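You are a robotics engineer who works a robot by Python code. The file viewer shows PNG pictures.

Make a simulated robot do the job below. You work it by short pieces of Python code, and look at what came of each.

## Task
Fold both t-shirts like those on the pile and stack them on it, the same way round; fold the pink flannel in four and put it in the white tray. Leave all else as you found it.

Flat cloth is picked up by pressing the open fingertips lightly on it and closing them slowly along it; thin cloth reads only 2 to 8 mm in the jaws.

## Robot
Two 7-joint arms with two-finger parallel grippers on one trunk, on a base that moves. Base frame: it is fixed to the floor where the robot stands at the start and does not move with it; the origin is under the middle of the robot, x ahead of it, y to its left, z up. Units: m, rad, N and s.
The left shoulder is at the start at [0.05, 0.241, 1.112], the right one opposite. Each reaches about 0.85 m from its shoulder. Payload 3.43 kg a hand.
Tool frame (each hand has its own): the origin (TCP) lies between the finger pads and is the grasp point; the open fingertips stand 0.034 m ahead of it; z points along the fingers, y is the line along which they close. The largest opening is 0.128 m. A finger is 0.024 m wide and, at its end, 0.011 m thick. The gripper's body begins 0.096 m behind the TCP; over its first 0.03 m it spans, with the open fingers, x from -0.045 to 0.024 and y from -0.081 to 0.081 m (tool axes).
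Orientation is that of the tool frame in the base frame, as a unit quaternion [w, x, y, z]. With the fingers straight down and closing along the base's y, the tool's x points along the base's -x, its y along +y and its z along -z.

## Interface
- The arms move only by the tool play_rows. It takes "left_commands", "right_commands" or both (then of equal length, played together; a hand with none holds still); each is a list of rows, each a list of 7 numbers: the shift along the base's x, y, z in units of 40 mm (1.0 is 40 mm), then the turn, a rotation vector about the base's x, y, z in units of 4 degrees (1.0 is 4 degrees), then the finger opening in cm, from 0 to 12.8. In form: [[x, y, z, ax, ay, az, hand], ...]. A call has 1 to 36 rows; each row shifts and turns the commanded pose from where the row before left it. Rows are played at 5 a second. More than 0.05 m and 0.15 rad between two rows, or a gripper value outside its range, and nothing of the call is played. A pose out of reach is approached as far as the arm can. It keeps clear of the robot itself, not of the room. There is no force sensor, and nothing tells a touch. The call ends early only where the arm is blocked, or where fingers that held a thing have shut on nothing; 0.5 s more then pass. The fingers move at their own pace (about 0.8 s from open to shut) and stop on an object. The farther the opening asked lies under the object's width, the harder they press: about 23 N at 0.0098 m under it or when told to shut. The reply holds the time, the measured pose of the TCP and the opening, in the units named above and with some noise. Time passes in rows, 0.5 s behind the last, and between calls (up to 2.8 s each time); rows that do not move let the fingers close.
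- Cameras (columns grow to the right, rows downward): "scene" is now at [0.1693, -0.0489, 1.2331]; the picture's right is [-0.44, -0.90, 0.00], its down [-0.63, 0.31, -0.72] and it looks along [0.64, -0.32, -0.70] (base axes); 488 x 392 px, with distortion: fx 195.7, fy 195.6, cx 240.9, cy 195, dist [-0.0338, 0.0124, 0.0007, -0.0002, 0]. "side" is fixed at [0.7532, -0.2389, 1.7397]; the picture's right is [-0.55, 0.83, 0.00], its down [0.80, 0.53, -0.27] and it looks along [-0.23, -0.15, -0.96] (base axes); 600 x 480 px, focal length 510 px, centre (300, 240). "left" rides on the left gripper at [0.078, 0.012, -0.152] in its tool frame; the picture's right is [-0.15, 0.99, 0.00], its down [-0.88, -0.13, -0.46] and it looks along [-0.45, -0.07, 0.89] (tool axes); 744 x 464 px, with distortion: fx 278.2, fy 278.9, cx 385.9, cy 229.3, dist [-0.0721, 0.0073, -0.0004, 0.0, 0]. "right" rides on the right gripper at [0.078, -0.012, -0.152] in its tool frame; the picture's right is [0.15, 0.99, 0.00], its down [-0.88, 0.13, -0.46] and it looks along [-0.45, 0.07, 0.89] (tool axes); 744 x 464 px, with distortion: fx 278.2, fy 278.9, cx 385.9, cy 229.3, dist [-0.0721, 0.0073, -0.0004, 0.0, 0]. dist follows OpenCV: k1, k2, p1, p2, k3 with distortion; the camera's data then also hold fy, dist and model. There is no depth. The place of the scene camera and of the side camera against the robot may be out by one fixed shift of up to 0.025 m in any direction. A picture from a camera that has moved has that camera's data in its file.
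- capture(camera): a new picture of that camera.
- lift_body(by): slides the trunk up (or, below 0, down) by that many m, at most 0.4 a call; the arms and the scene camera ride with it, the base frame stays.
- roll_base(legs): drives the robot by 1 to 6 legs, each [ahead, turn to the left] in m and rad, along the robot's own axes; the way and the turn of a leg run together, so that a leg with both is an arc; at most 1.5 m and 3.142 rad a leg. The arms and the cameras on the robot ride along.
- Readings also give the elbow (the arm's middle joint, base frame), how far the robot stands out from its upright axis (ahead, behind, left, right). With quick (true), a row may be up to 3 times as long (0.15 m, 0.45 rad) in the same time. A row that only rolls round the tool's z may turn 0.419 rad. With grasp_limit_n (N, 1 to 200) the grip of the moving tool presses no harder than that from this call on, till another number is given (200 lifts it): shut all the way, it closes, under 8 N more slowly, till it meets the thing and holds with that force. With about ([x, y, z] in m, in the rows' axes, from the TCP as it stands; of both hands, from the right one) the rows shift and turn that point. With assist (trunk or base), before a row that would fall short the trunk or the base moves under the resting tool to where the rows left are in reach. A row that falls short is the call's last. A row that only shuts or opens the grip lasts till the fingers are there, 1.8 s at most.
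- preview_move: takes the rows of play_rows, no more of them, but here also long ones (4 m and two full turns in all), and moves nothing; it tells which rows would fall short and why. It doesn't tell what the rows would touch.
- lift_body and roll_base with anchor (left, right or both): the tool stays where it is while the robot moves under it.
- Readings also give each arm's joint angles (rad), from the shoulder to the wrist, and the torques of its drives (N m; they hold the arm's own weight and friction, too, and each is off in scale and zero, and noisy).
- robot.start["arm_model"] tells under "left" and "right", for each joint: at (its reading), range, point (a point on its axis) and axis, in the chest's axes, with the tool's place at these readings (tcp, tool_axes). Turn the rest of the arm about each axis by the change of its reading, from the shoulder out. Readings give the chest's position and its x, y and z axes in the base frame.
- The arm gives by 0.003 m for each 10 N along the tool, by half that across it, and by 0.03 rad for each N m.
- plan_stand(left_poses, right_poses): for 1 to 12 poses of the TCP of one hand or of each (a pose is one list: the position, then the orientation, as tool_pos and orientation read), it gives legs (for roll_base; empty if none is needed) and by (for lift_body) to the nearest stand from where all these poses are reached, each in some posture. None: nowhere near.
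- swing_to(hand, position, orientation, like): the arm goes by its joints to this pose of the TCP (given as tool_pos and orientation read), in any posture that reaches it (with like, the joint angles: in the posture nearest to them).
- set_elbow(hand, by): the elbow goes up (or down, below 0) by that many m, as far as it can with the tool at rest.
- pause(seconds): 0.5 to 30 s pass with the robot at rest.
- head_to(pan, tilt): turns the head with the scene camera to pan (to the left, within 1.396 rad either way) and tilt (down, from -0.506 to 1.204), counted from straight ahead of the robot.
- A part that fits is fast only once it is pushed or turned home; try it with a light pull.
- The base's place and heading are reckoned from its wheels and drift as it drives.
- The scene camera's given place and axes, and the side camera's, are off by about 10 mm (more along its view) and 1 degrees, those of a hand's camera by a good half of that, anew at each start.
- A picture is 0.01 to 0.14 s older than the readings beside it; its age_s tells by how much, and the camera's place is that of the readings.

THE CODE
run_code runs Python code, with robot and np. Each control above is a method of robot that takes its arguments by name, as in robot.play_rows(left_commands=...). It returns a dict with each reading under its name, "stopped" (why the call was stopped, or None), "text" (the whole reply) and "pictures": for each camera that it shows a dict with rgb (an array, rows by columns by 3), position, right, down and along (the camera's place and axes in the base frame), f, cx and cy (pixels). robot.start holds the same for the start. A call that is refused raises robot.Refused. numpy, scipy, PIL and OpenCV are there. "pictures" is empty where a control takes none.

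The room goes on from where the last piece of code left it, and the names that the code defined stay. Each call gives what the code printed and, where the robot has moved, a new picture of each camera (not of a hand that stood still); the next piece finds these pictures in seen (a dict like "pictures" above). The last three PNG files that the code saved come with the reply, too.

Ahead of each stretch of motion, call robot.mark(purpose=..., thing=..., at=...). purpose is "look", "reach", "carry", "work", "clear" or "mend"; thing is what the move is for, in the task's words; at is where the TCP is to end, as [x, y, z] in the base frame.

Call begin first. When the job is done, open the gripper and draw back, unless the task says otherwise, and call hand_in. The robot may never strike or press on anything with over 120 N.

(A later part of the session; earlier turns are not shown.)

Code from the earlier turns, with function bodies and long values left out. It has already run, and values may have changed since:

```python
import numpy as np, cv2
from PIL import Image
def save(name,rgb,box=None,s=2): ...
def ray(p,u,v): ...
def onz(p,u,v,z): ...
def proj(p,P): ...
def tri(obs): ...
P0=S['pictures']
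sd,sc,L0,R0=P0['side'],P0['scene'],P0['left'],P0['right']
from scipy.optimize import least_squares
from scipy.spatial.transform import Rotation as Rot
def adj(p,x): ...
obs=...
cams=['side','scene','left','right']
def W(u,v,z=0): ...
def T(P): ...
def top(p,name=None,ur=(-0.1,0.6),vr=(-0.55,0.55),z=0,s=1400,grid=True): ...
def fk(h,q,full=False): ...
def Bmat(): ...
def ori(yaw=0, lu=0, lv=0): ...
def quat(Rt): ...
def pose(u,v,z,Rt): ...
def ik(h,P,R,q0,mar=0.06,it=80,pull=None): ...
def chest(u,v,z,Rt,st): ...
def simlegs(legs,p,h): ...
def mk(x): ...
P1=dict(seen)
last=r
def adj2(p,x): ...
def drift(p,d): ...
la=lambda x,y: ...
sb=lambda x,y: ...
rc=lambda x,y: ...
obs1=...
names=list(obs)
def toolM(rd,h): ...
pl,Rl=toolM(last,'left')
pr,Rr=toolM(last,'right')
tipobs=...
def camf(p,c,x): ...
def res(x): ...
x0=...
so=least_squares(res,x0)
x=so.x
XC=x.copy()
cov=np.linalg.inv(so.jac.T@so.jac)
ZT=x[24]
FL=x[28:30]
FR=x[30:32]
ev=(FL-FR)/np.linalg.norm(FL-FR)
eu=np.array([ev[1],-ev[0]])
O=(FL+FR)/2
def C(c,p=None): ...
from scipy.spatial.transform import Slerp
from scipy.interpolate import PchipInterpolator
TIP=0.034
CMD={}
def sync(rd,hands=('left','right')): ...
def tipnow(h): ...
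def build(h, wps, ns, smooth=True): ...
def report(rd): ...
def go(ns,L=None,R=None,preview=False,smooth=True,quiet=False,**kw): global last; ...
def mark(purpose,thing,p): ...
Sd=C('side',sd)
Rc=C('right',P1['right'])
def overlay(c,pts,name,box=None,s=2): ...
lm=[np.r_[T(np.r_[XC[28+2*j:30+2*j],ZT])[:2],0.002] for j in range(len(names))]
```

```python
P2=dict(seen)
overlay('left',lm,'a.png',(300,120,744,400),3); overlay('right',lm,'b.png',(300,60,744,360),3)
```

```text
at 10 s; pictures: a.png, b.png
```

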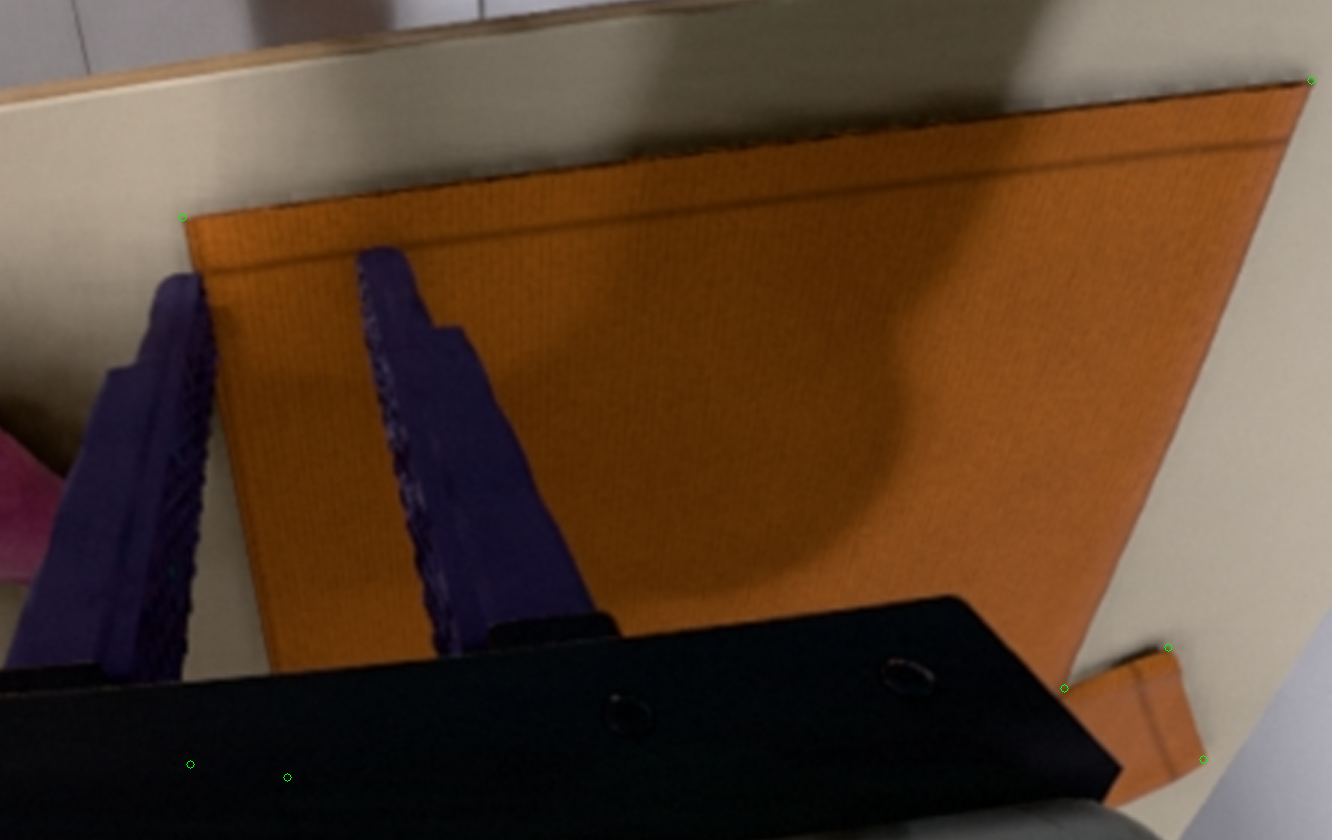

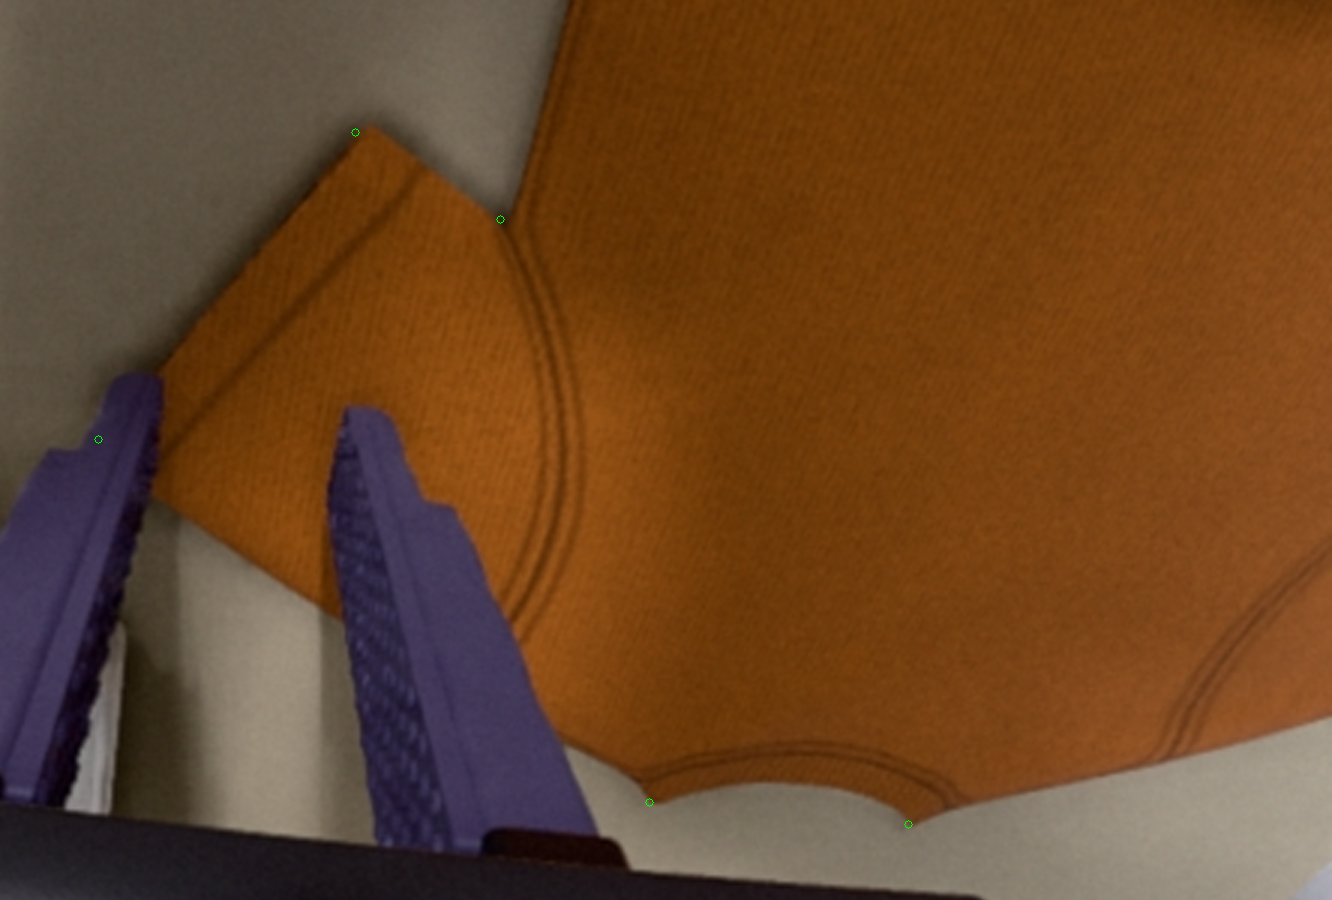

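```python
r=go([2,2],L=[([0.053,0.066,0.006],),([0.053,0.066,-0.001],)],R=[([0.317,-0.008,0.006],),([0.317,-0.008,-0.001],)])
```

```text
left tip [0.0532 0.066  0.0055] err [ 0.  -0.1  6.5] rot 0.4 w 0.0363 q [ 1.64 -0.15 -1.81  1.72  1.6  -1.32  1.86] tq [ 4.6  0.7  1.4 -0.1  0.2  0.4  0.1] elb [0.12 0.35 0.35]
right tip [ 0.3166 -0.0081  0.0059] err [-0.7  0.1  6.9] rot 0.6 w 0.0391 q [ 1.77  0.43 -2.13  1.3  -1.25  1.18 -2.39] tq [ 8.3 -2.3  2.7 -1.9 -0.2 -0.8 -0.1] elb [ 0.1  -0.18  0.38]
t 10.7 stopped None
at 11 s; pictures: scene, right, left, side
```

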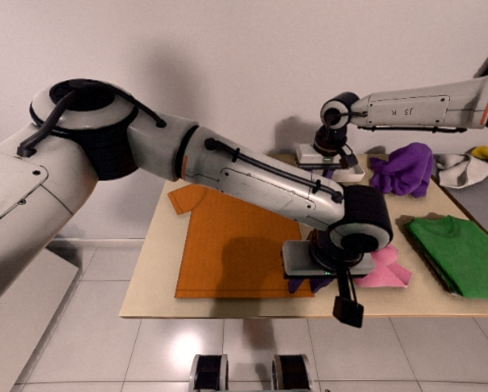

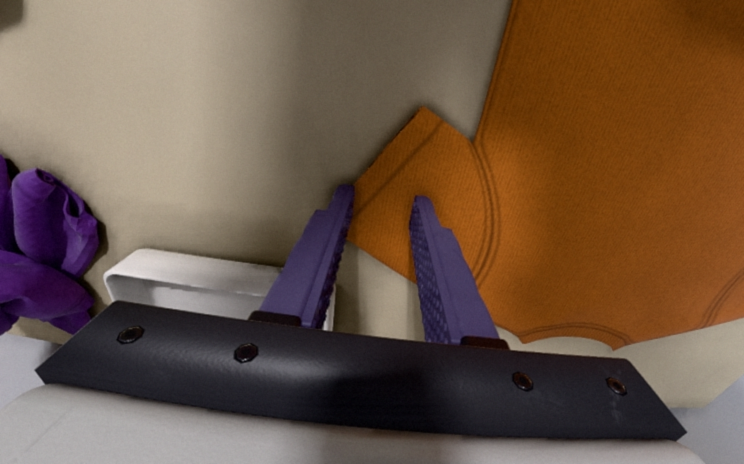

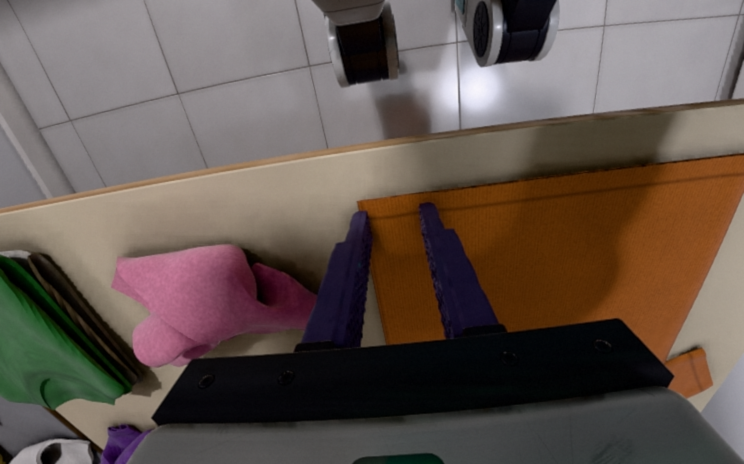

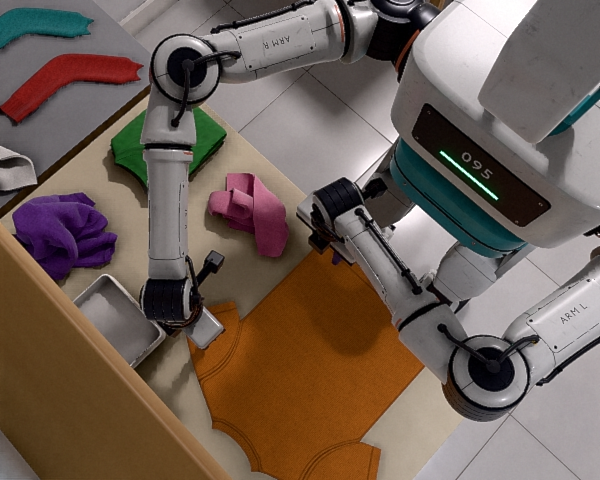

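```python
mark('work','orange t-shirt: pinch the right edge',[0.317,0.010,0.003])
r=go([1,7,3],L=[([0.053,0.066,0.003],None,0.034),([0.053,0.080,0.003],None,0.0),None],R=[([0.317,-0.008,0.003],None,0.038),([0.317,0.008,0.003],None,0.0),None],smooth=False)
def snap(*cs):
    for c in cs: 
        seen[c]=robot.capture(camera=c)['pictures'][c]
def handzoom(name='hz.png',box=(250,90,530,330),s=3):
    ims=[np.asarray(Image.fromarray(np.asarray(seen[c]['rgb']).astype(np.uint8)).crop(box).resize(((box[2]-box[0])*s,(box[3]-box[1])*s),Image.LANCZOS)) for c in('left','right')]
    im=np.hstack(ims).astype(float); im=255*(im/255)**0.75
    Image.fromarray(im.astype(np.uint8)).save(name)
snap('left','right'); handzoom()
```

```text
left tip [0.0525 0.0784 0.0059] err [-0.7 -1.4  2.9] rot 0.5 w 0.0056 q [ 1.64 -0.1  -1.81  1.78  1.58 -1.31  1.87] tq [ 6.6  1.6  2.9  0.7  0.3 -0.9  0.1] elb [0.12 0.36 0.35]
right tip [0.3167 0.0072 0.0062] err [-0.5 -0.7  3.2] rot 0.4 w 0.004 q [ 1.77  0.4  -2.12  1.28 -1.25  1.18 -2.37] tq [11.8 -1.5  3.9 -1.2  0.2 -0.2 -0.1] elb [ 0.1  -0.17  0.38]
t 14.4 stopped None
at 14 s; pictures: scene, right, left, side, hz.png
```

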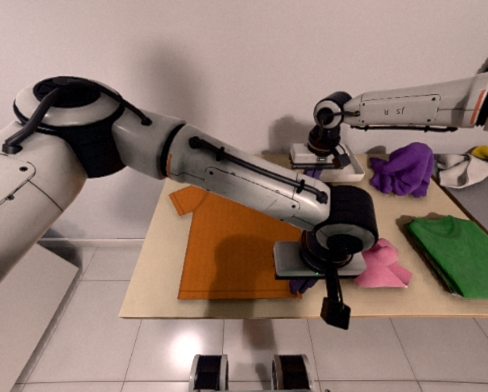

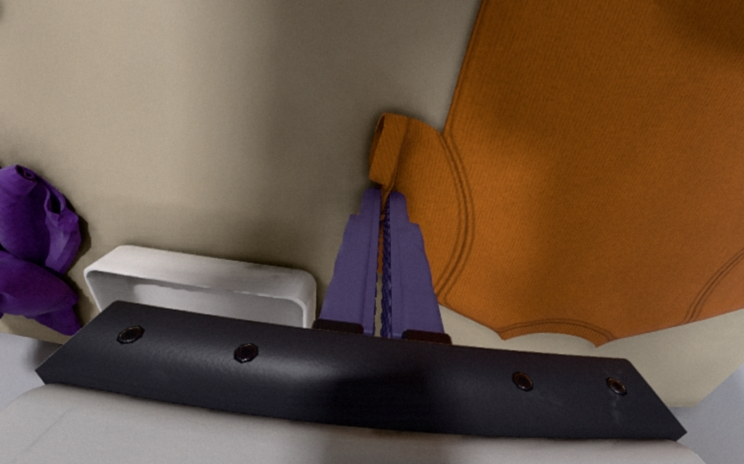

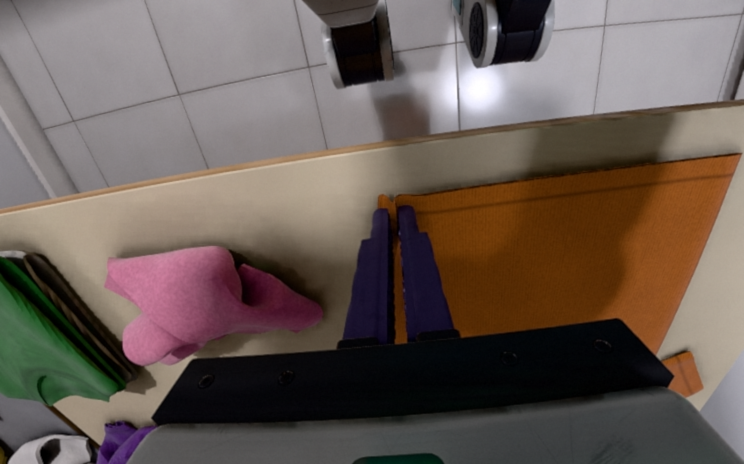

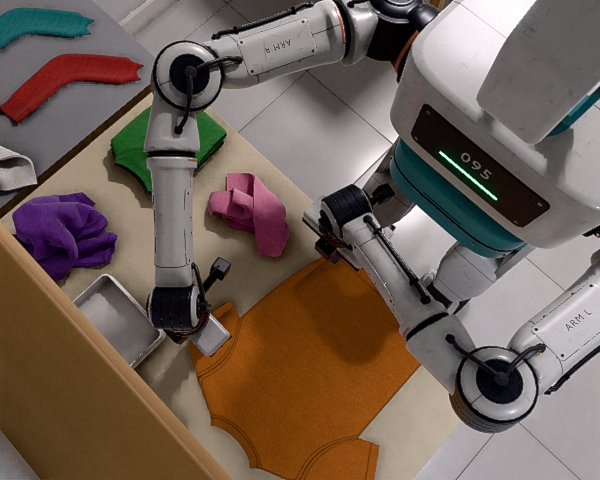

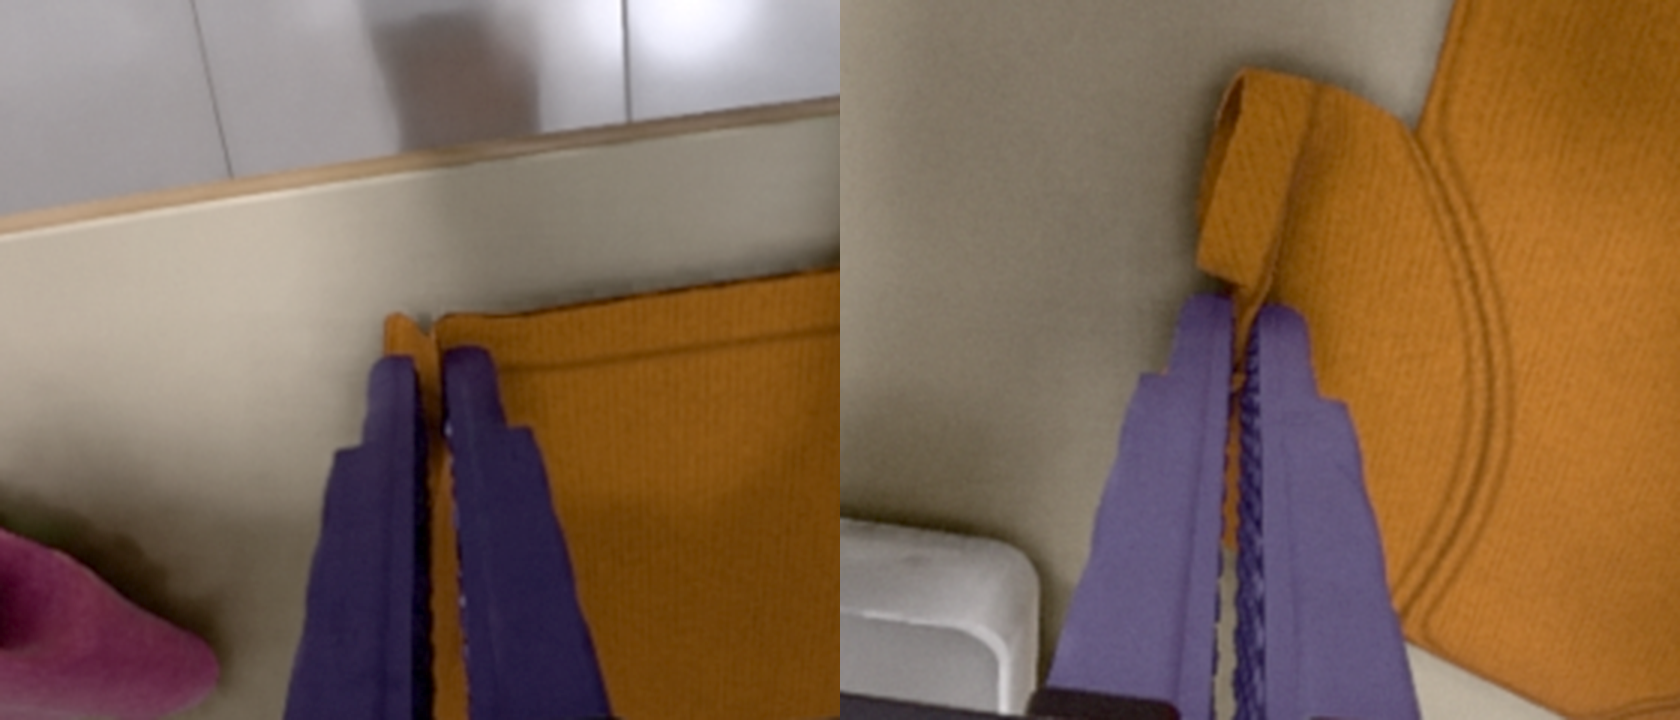

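```python
def tv(c='side',name='t0.png',ur=(-0.05,0.5),vr=(-0.12,0.5),z=0.004,s=2000): top(C(c),name,ur,vr,z,s)
tv()
Lw=[([0.053,0.088,0.024],ori(0,0,-14)),([0.053,0.107,0.029],ori(0,0,-34)),([0.053,0.118,0.021],ori(0,0,-50))]
Rw=[([0.317,0.045,0.062],ori(0,2,-3)),([0.317,0.13,0.072],ori(0,5,-8)),([0.317,0.183,0.022],ori(0,6,-14))]
go([4,4,4],L=Lw,R=Rw,preview=True);
```

```text
left rows 12 max step 0.008 0.087
right rows 12 max step 0.025 0.027
every row is in reach
at 14 s; pictures: scene, side, t0.png
```

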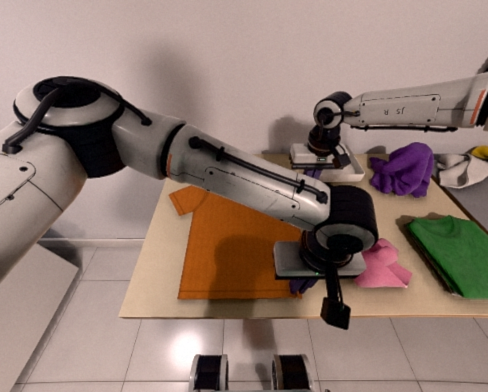

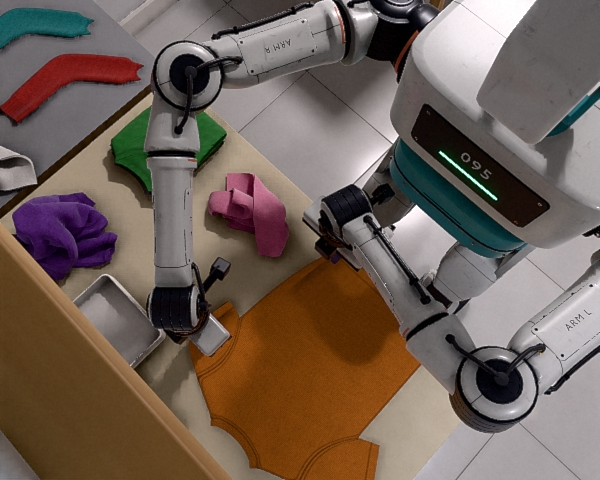

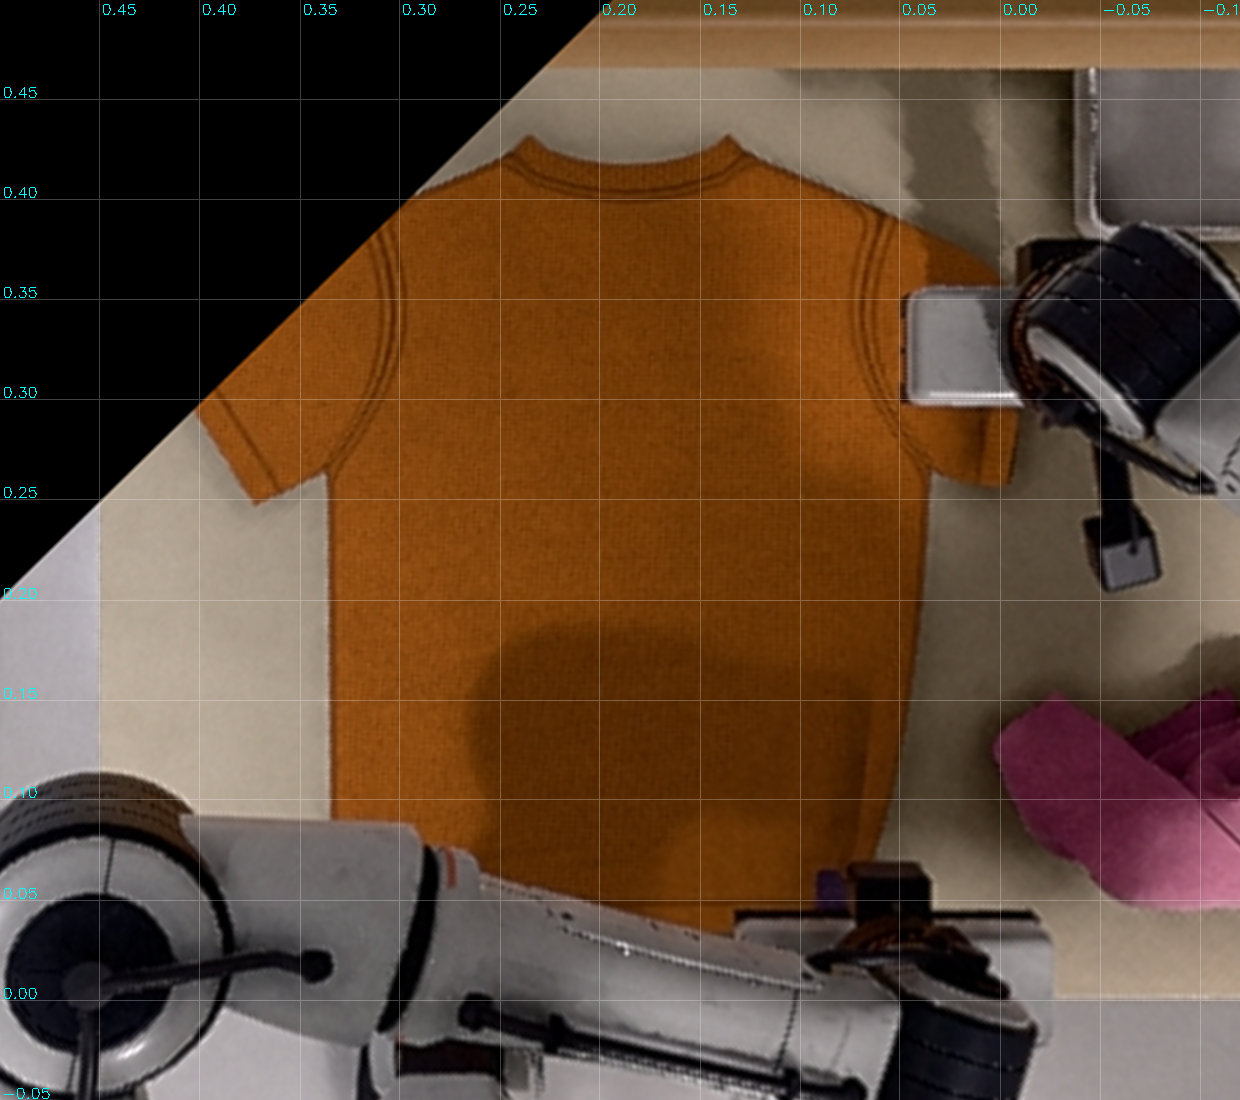

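```python
Rw2=[([0.317,0.045,0.062],ori(0,3,-5)),([0.317,0.13,0.072],ori(0,8,-14)),([0.317,0.184,0.024],ori(0,12,-24))]
a,_=build('right',Rw2,[4,4,4]); b,_=build('left',Lw,[4,4,4]); t=robot.preview_move(left_commands=b,right_commands=a)['text']; print(t)
if 'every row is in reach' in t: Rw=Rw2
mark('work','orange t-shirt: fold the right side in',[0.317,0.184,0.024])
r=go([4,4,4],L=Lw,R=Rw)
snap('left','right','side'); handzoom(box=(200,60,580,360),s=2); tv()
```

```text
every row is in reach
left tip [0.0533 0.1177 0.0207] err [ 0.1 -0.2 -0.4] rot 0.3 w 0.0037 q [ 1.34  0.77 -1.89  2.28  1.07 -0.45  1.63] tq [7.3 0.7 4.7 3.8 0.1 0.9 0.1] elb [0.04 0.61 0.27]
right tip [0.3161 0.1837 0.0244] err [-1.  -0.3  0.4] rot 0.2 w 0.0037 q [ 1.55 -0.31 -1.86  0.77 -1.76  1.63 -2.05] tq [14.  -0.5  3.5 -1.6 -0.5  0.3 -0.1] elb [0.1  0.04 0.32]
t 18.1 stopped None
at 18 s; pictures: scene, right, left, side, hz.png, t0.png
```

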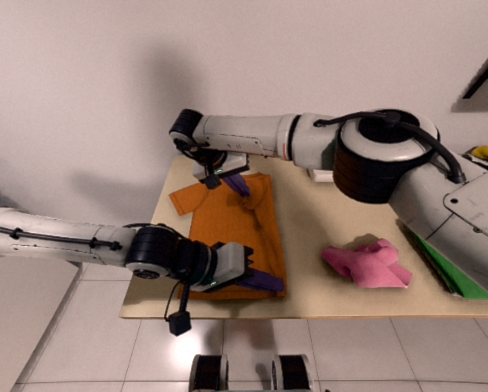

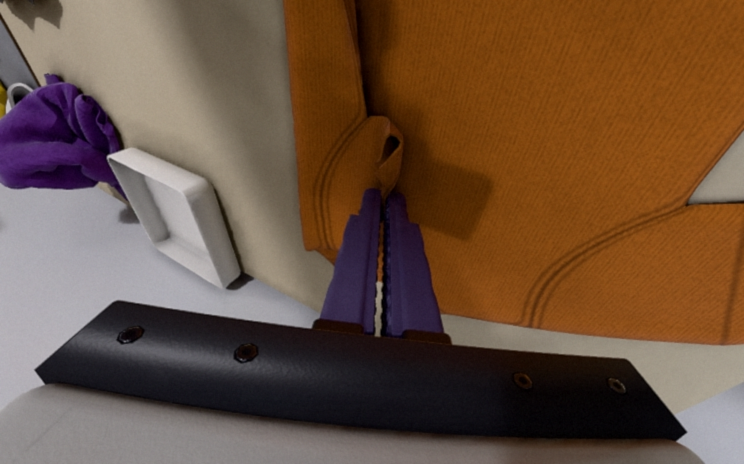

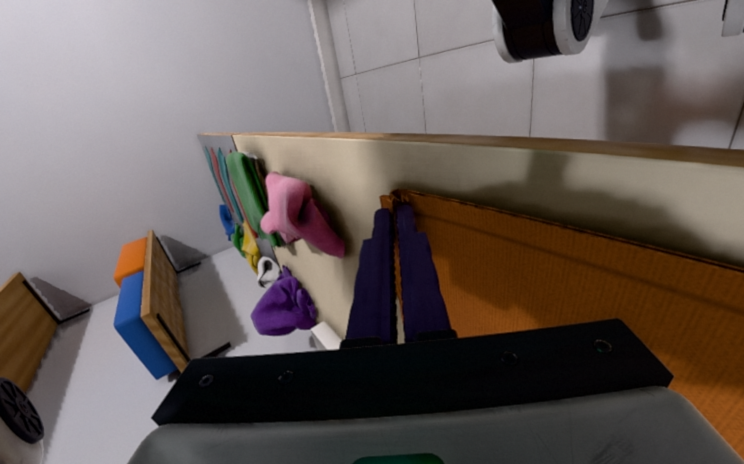

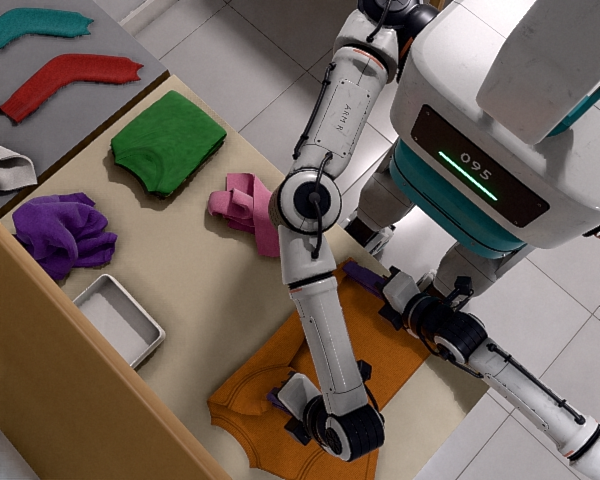

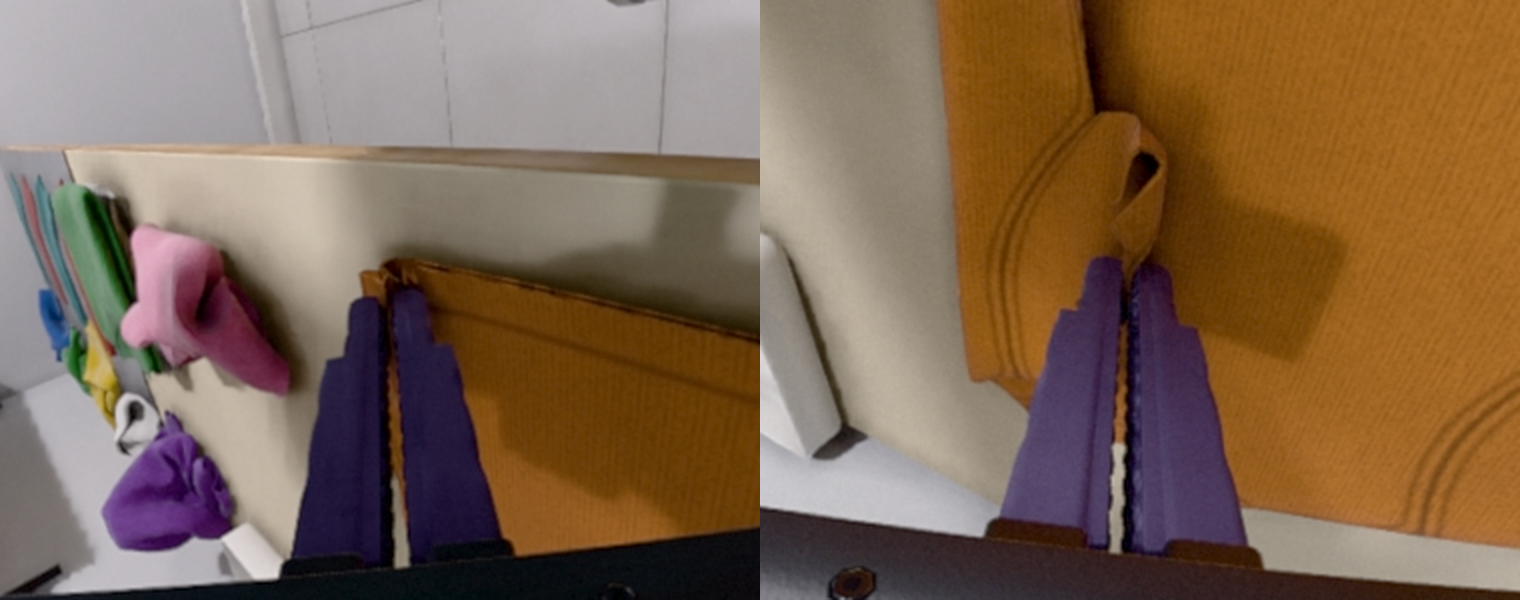

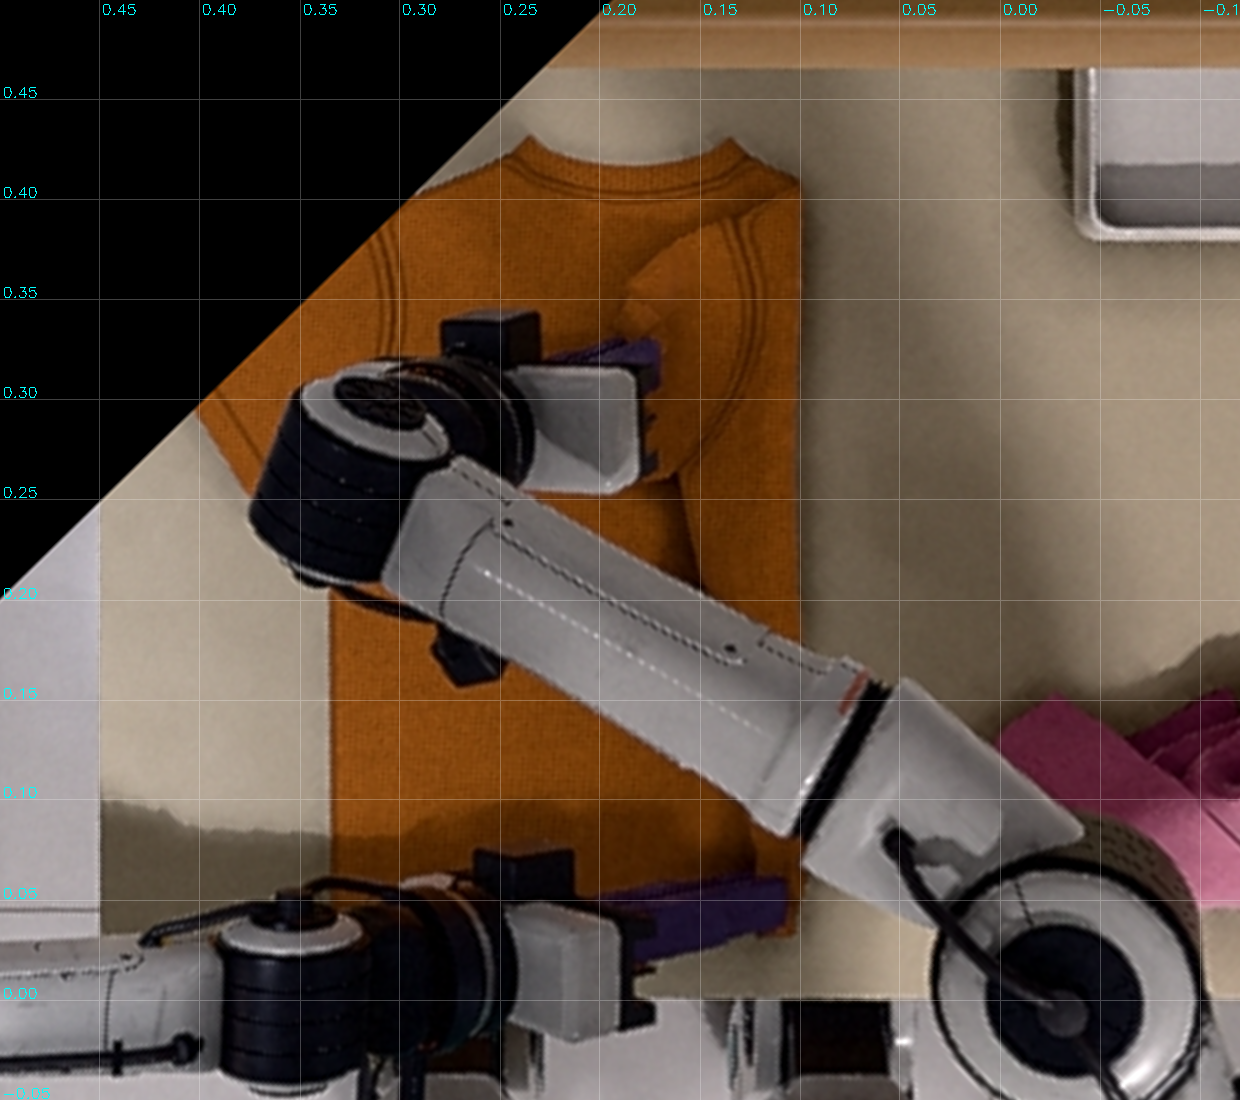

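```python
mark('clear','orange t-shirt, right flap',[0.28,0.24,0.09])
r=go([3,4,4],L=[([0.053,0.123,0.028],None,0.028),([0.053,0.165,0.04],None,0.034),([0.07,0.25,0.09],ori(0,0,-25),0.04)],
 R=[([0.317,0.190,0.027],None,0.032),([0.317,0.232,0.036],ori(0,12,-16),0.036),([0.27,0.24,0.10],ori(0,10,0),0.036)])
snap('left','right','side'); tv()
```

```text
time_s: 20.0
left_tool_pos: [0.5443, -0.2419, 0.826]
left_orientation: [-0.039, 0.088, 0.902, -0.42]
left_width: 0.0279
left_joint angles: [1.365, 0.785, -1.899, 2.295, 1.101, -0.454, 1.613]
left_joint torques: [6.77, 0.55, 4.48, 2.6, 0.01, 1.01, 0.04]
left_elbow: [0.622, 0.222, 1.059]
right_tool_pos: [0.8058, -0.2433, 0.8325]
right_orientation: [0.083, 0.095, 0.968, -0.217]
right_width: 0.0319
right_joint angles: [1.489, -0.312, -1.73, 0.745, -1.913, 1.693, -2.073]
right_joint torques: [14.0, -2.13, 2.86, -0.78, -0.45, 0.36, -0.08]
right_elbow: [0.57, -0.3529, 1.086]
right hand out of reach, approached as far as the arm can: row 3 (row 3: the arm would meet the robot's body; short by 0.003 m and 0.0 rad)
left joints allow a turn about the tool's z of: [6.283, -1.571]
right joints allow a turn about the tool's z of: [2.967, -0.349]
trunk travel left (down, up): [-0.283, 0.118]
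robot x, y, heading: [0.2658, -0.1672, -0.194]
stands out: [0.57, 0.28, 0.51, 0.3]
chest position: [0.2638, -0.1633, 1.1131]
chest axes: [[0.9809, -0.1947, 0.0], [0.1947, 0.9809, 0.0], [0.0, 0.0, 1.0]]
head pan, tilt: [-0.002, 0.852]
left tip [0.0532 0.1234 0.0276] err [ -17.  -114.9  -71.3] rot 24.9 w 0.0279 q [ 1.36  0.78 -1.9   2.3   1.1  -0.45  1.61] tq [6.8 0.6 4.5 2.6 0.  1.  0. ] elb [0.04 0.62 0.28]
right tip [0.3167 0.1852 0.0257] err [ 45.7 -41.  -77.5] rot 24.1 w 0.0319 q [ 1.49 -0.31 -1.73  0.74 -1.91  1.69 -2.07] tq [14.  -2.1  2.9 -0.8 -0.4  0.4 -0.1] elb [0.1  0.05 0.31]
t 20.0 stopped None
at 20 s; pictures: scene, right, left, side, t0.png
```

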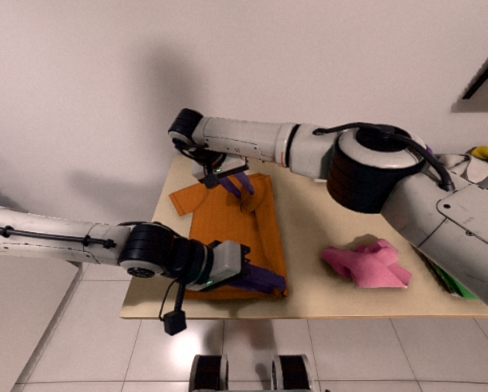

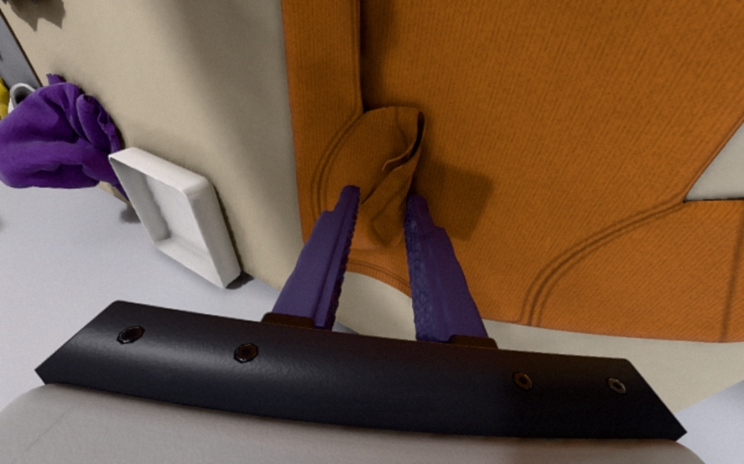

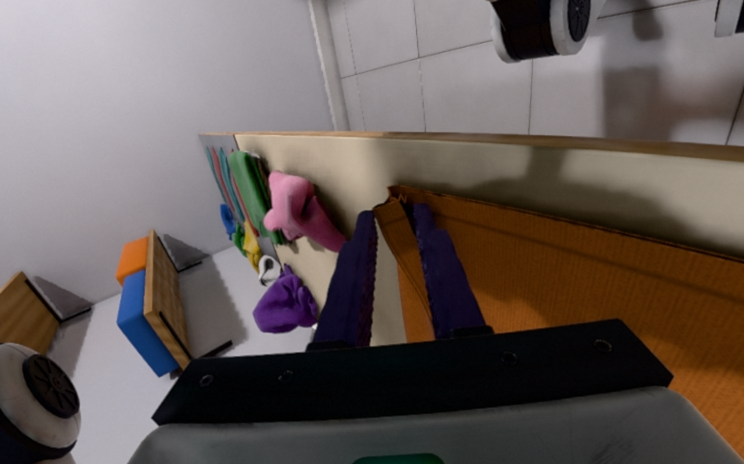

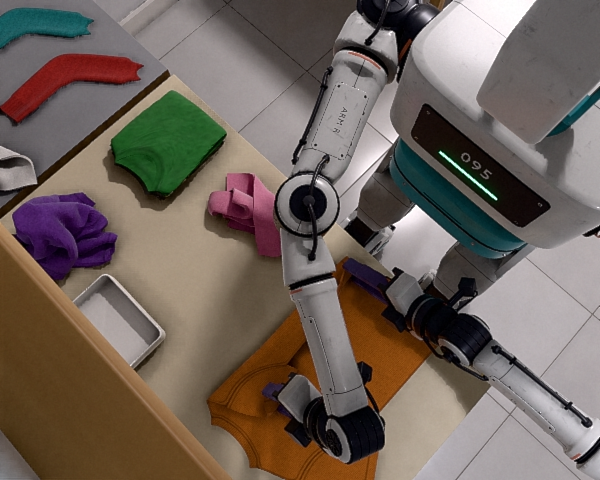

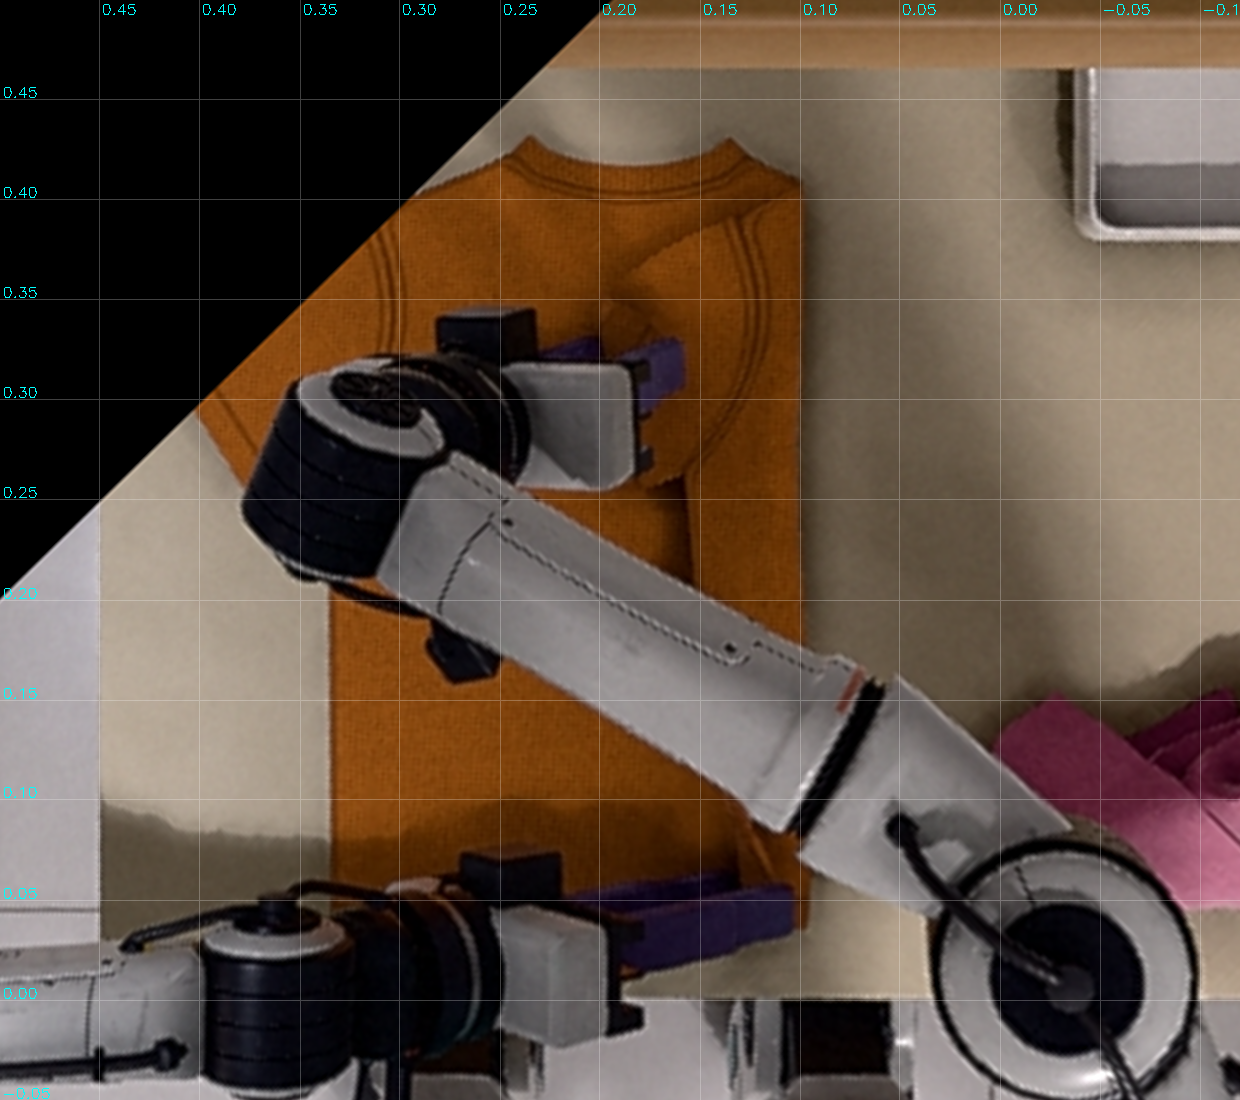

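```python
sync(last); CMD['left']['g']=0.028; CMD['right']['g']=0.032
_go=go
def go(ns,L=None,R=None,preview=False,smooth=True,**kw):
    if preview: return _go(ns,L,R,True,smooth)
    args={}
    for h,w in(('left',L),('right',R)):
        if w is not None: args[h+'_commands'],_=build(h,w,ns,smooth)
    for h,a in args.items():
        a=np.array(a); m1=np.linalg.norm(a[:,:3],axis=1).max()*0.04; m2=np.radians(np.linalg.norm(a[:,3:6],axis=1).max()*4)
        if not kw.get('quick') and (m1>0.05 or m2>0.15): raise RuntimeError('step too long %s %.3f %.3f'%(h,m1,m2))
    t=robot.preview_move(**args)['text']
    if 'every row is in reach' not in t and not kw.pop('force',False): raise RuntimeError('NOT MOVED: '+t)
    kw.pop('force',None)
    r=_go(ns,L,R,False,smooth,**kw)
    if r['stopped'] or 'out of reach' in r['text']: sync(r); print('RESYNC')
    return r
r=go([4,4,4],L=[([0.053,0.142,0.024],ori(0,0,-22),0.026),([0.053,0.185,0.021],ori(0,0,0),0.028),([0.10,0.27,0.09],ori(0,0,0),0.04)],
 R=[([0.317,0.198,0.021],ori(0,6,-2),0.032),([0.317,0.245,0.023],ori(0,6,12),0.034),([0.25,0.17,0.11],ori(0,5,5),0.036)])
snap('left','right','side'); tv()
```

```text
left tip [0.0992 0.2701 0.0899] err [-0.7  0.3 -0.1] rot 0.4 w 0.0397 q [ 1.88  0.58 -1.8   2.17  1.76 -1.38  1.54] tq [ 7.4  0.7  4.  -1.4 -0.1 -0.4  0.2] elb [0.07 0.57 0.41]
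right tip [0.2499 0.1699 0.11  ] err [-0.4 -0.2 -0. ] rot 0.5 w 0.035 q [ 1.55  0.26 -1.41  1.54 -1.66  1.61 -1.88] tq [13.5 -1.1  6.1 -0.6 -0.1 -0.  -0.1] elb [ 0.12 -0.13  0.33]
t 22.9 stopped None
at 23 s; pictures: scene, right, left, side, t0.png
```

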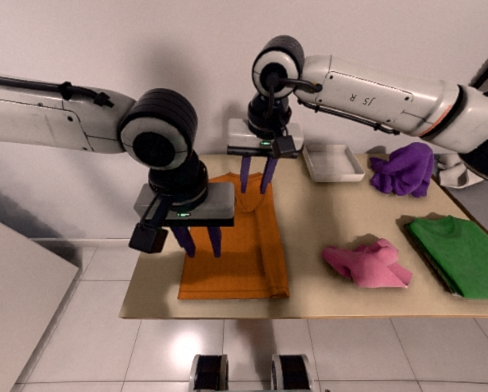

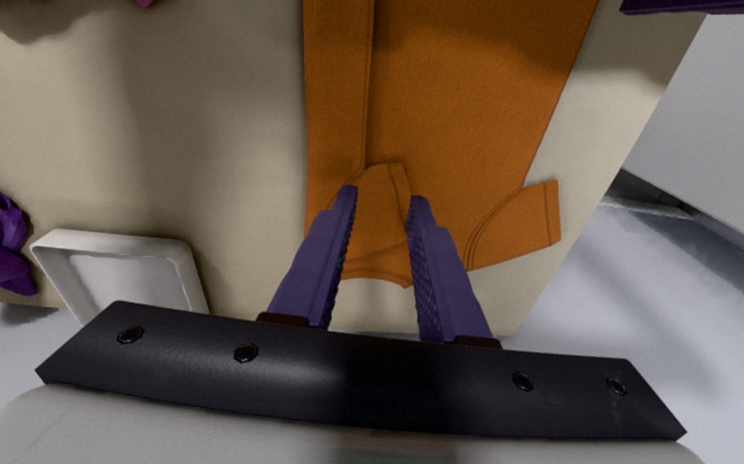

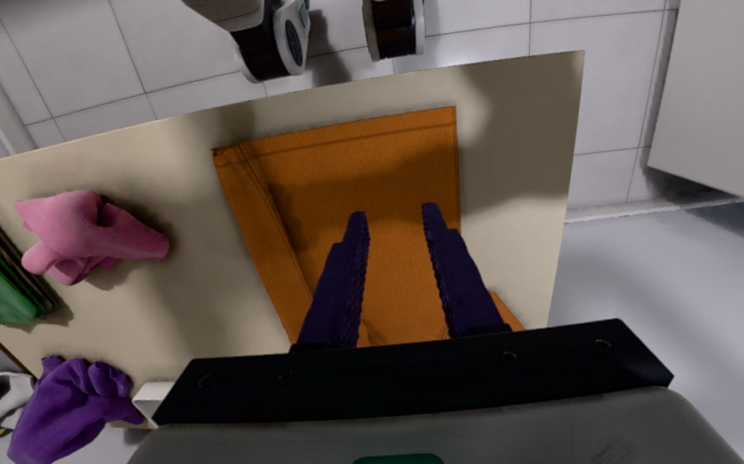

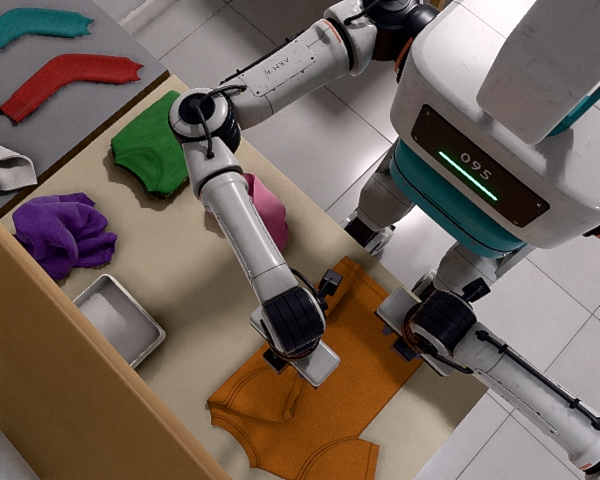

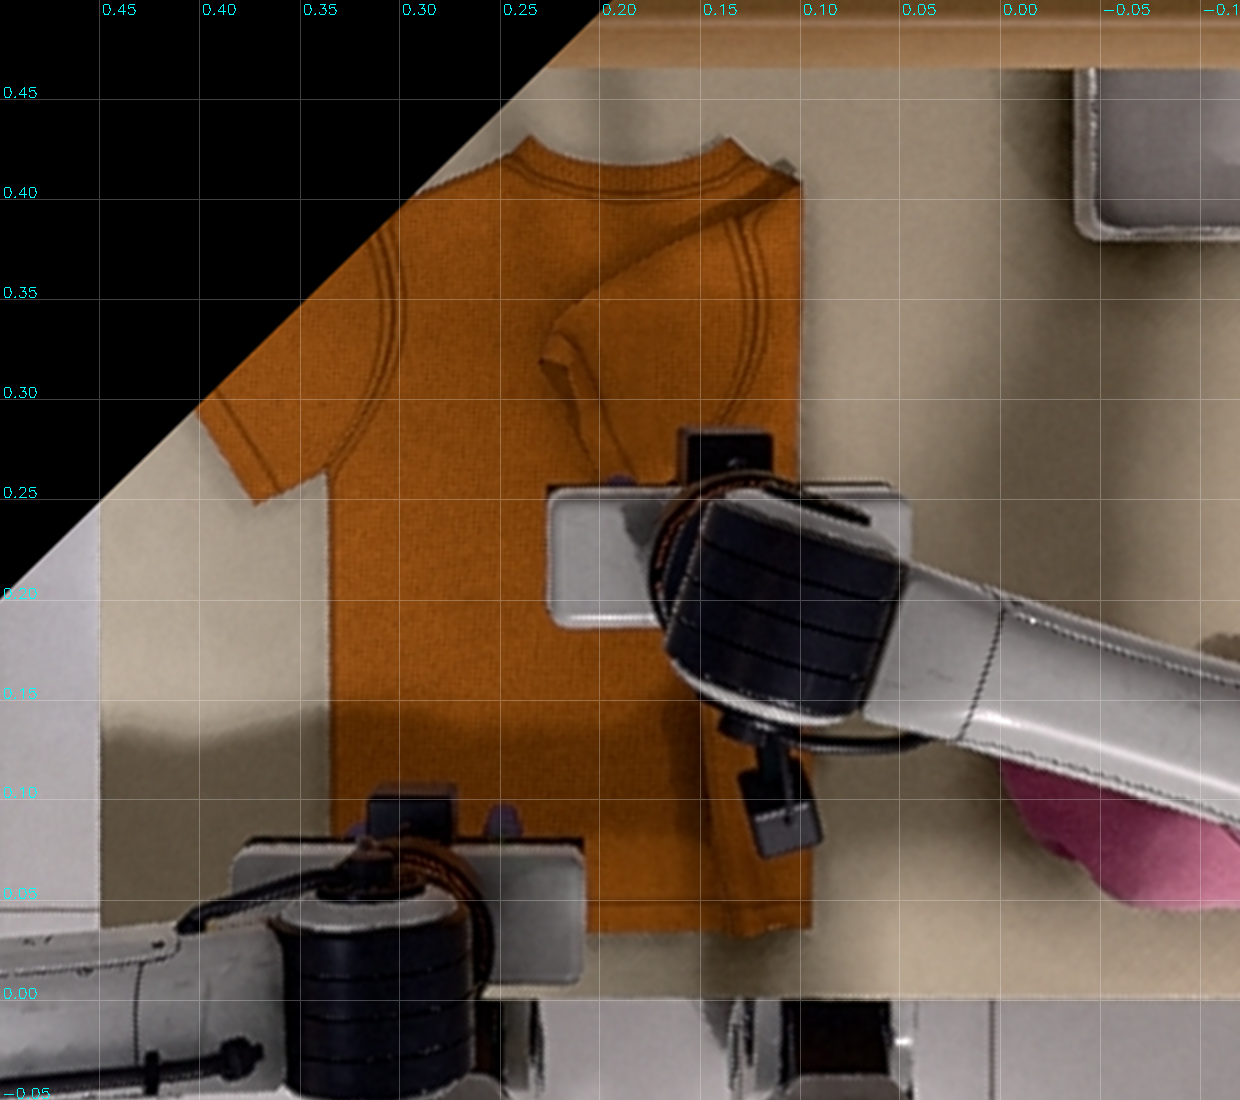

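```python
mark('reach','orange t-shirt, left sleeve and hem corner',[0.315,0.389,0.003])
r=go([5,5,3],L=[([0.21,0.385,0.085],ori(),0.034),([0.314,0.389,0.03],None,0.032),([0.314,0.389,0.003],)],
 R=[([0.12,0.19,0.085],ori(0,2,3),0.032),([0.052,0.312,0.03],ori(),0.030),([0.052,0.314,0.003],)])
mark('work','orange t-shirt: pinch the left edge',[0.314,0.374,0.003])
r=go([6,1,2],L=[([0.314,0.374,0.003],None,0.004),(None,None,0.0),None],R=[([0.052,0.300,0.003],None,0.004),(None,None,0.0),None],smooth=False)
snap('left','right','side'); handzoom(); tv()
```

```text
left tip [0.314  0.3884 0.006 ] err [-0.  -0.7  3. ] rot 0.1 w 0.0325 q [ 1.63  0.58 -1.88  1.32  1.69 -1.32  0.72] tq [ 8.5  0.7  3.2 -0.4  0.   0.   0. ] elb [0.08 0.57 0.35]
right tip [0.0513 0.3143 0.0058] err [-0.7  0.4  2.8] rot 0.3 w 0.0298 q [ 1.38 -0.22 -1.61  1.58 -1.76  1.58 -1.33] tq [ 8.2 -1.9  3.6  0.5 -0.1 -0.2 -0.1] elb [0.1  0.02 0.28]
t 26.4 stopped None
left tip [0.3141 0.3741 0.006 ] err [ 0.2 -0.1  3. ] rot 0.5 w 0.0047 q [ 1.63  0.54 -1.87  1.31  1.69 -1.33  0.75] tq [ 8.5 -0.6  3.7  0.   0.6  0.1  0.1] elb [0.09 0.56 0.35]
right tip [0.051  0.3016 0.0059] err [-1.2  1.6  2.9] rot 0.3 w 0.004 q [ 1.38 -0.18 -1.62  1.64 -1.76  1.58 -1.32] tq [ 8.4 -1.   3.4  0.1 -0.2  0.5 -0.1] elb [0.11 0.01 0.28]
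t 33.6 stopped None
at 34 s; pictures: scene, right, left, side, hz.png, t0.png
```

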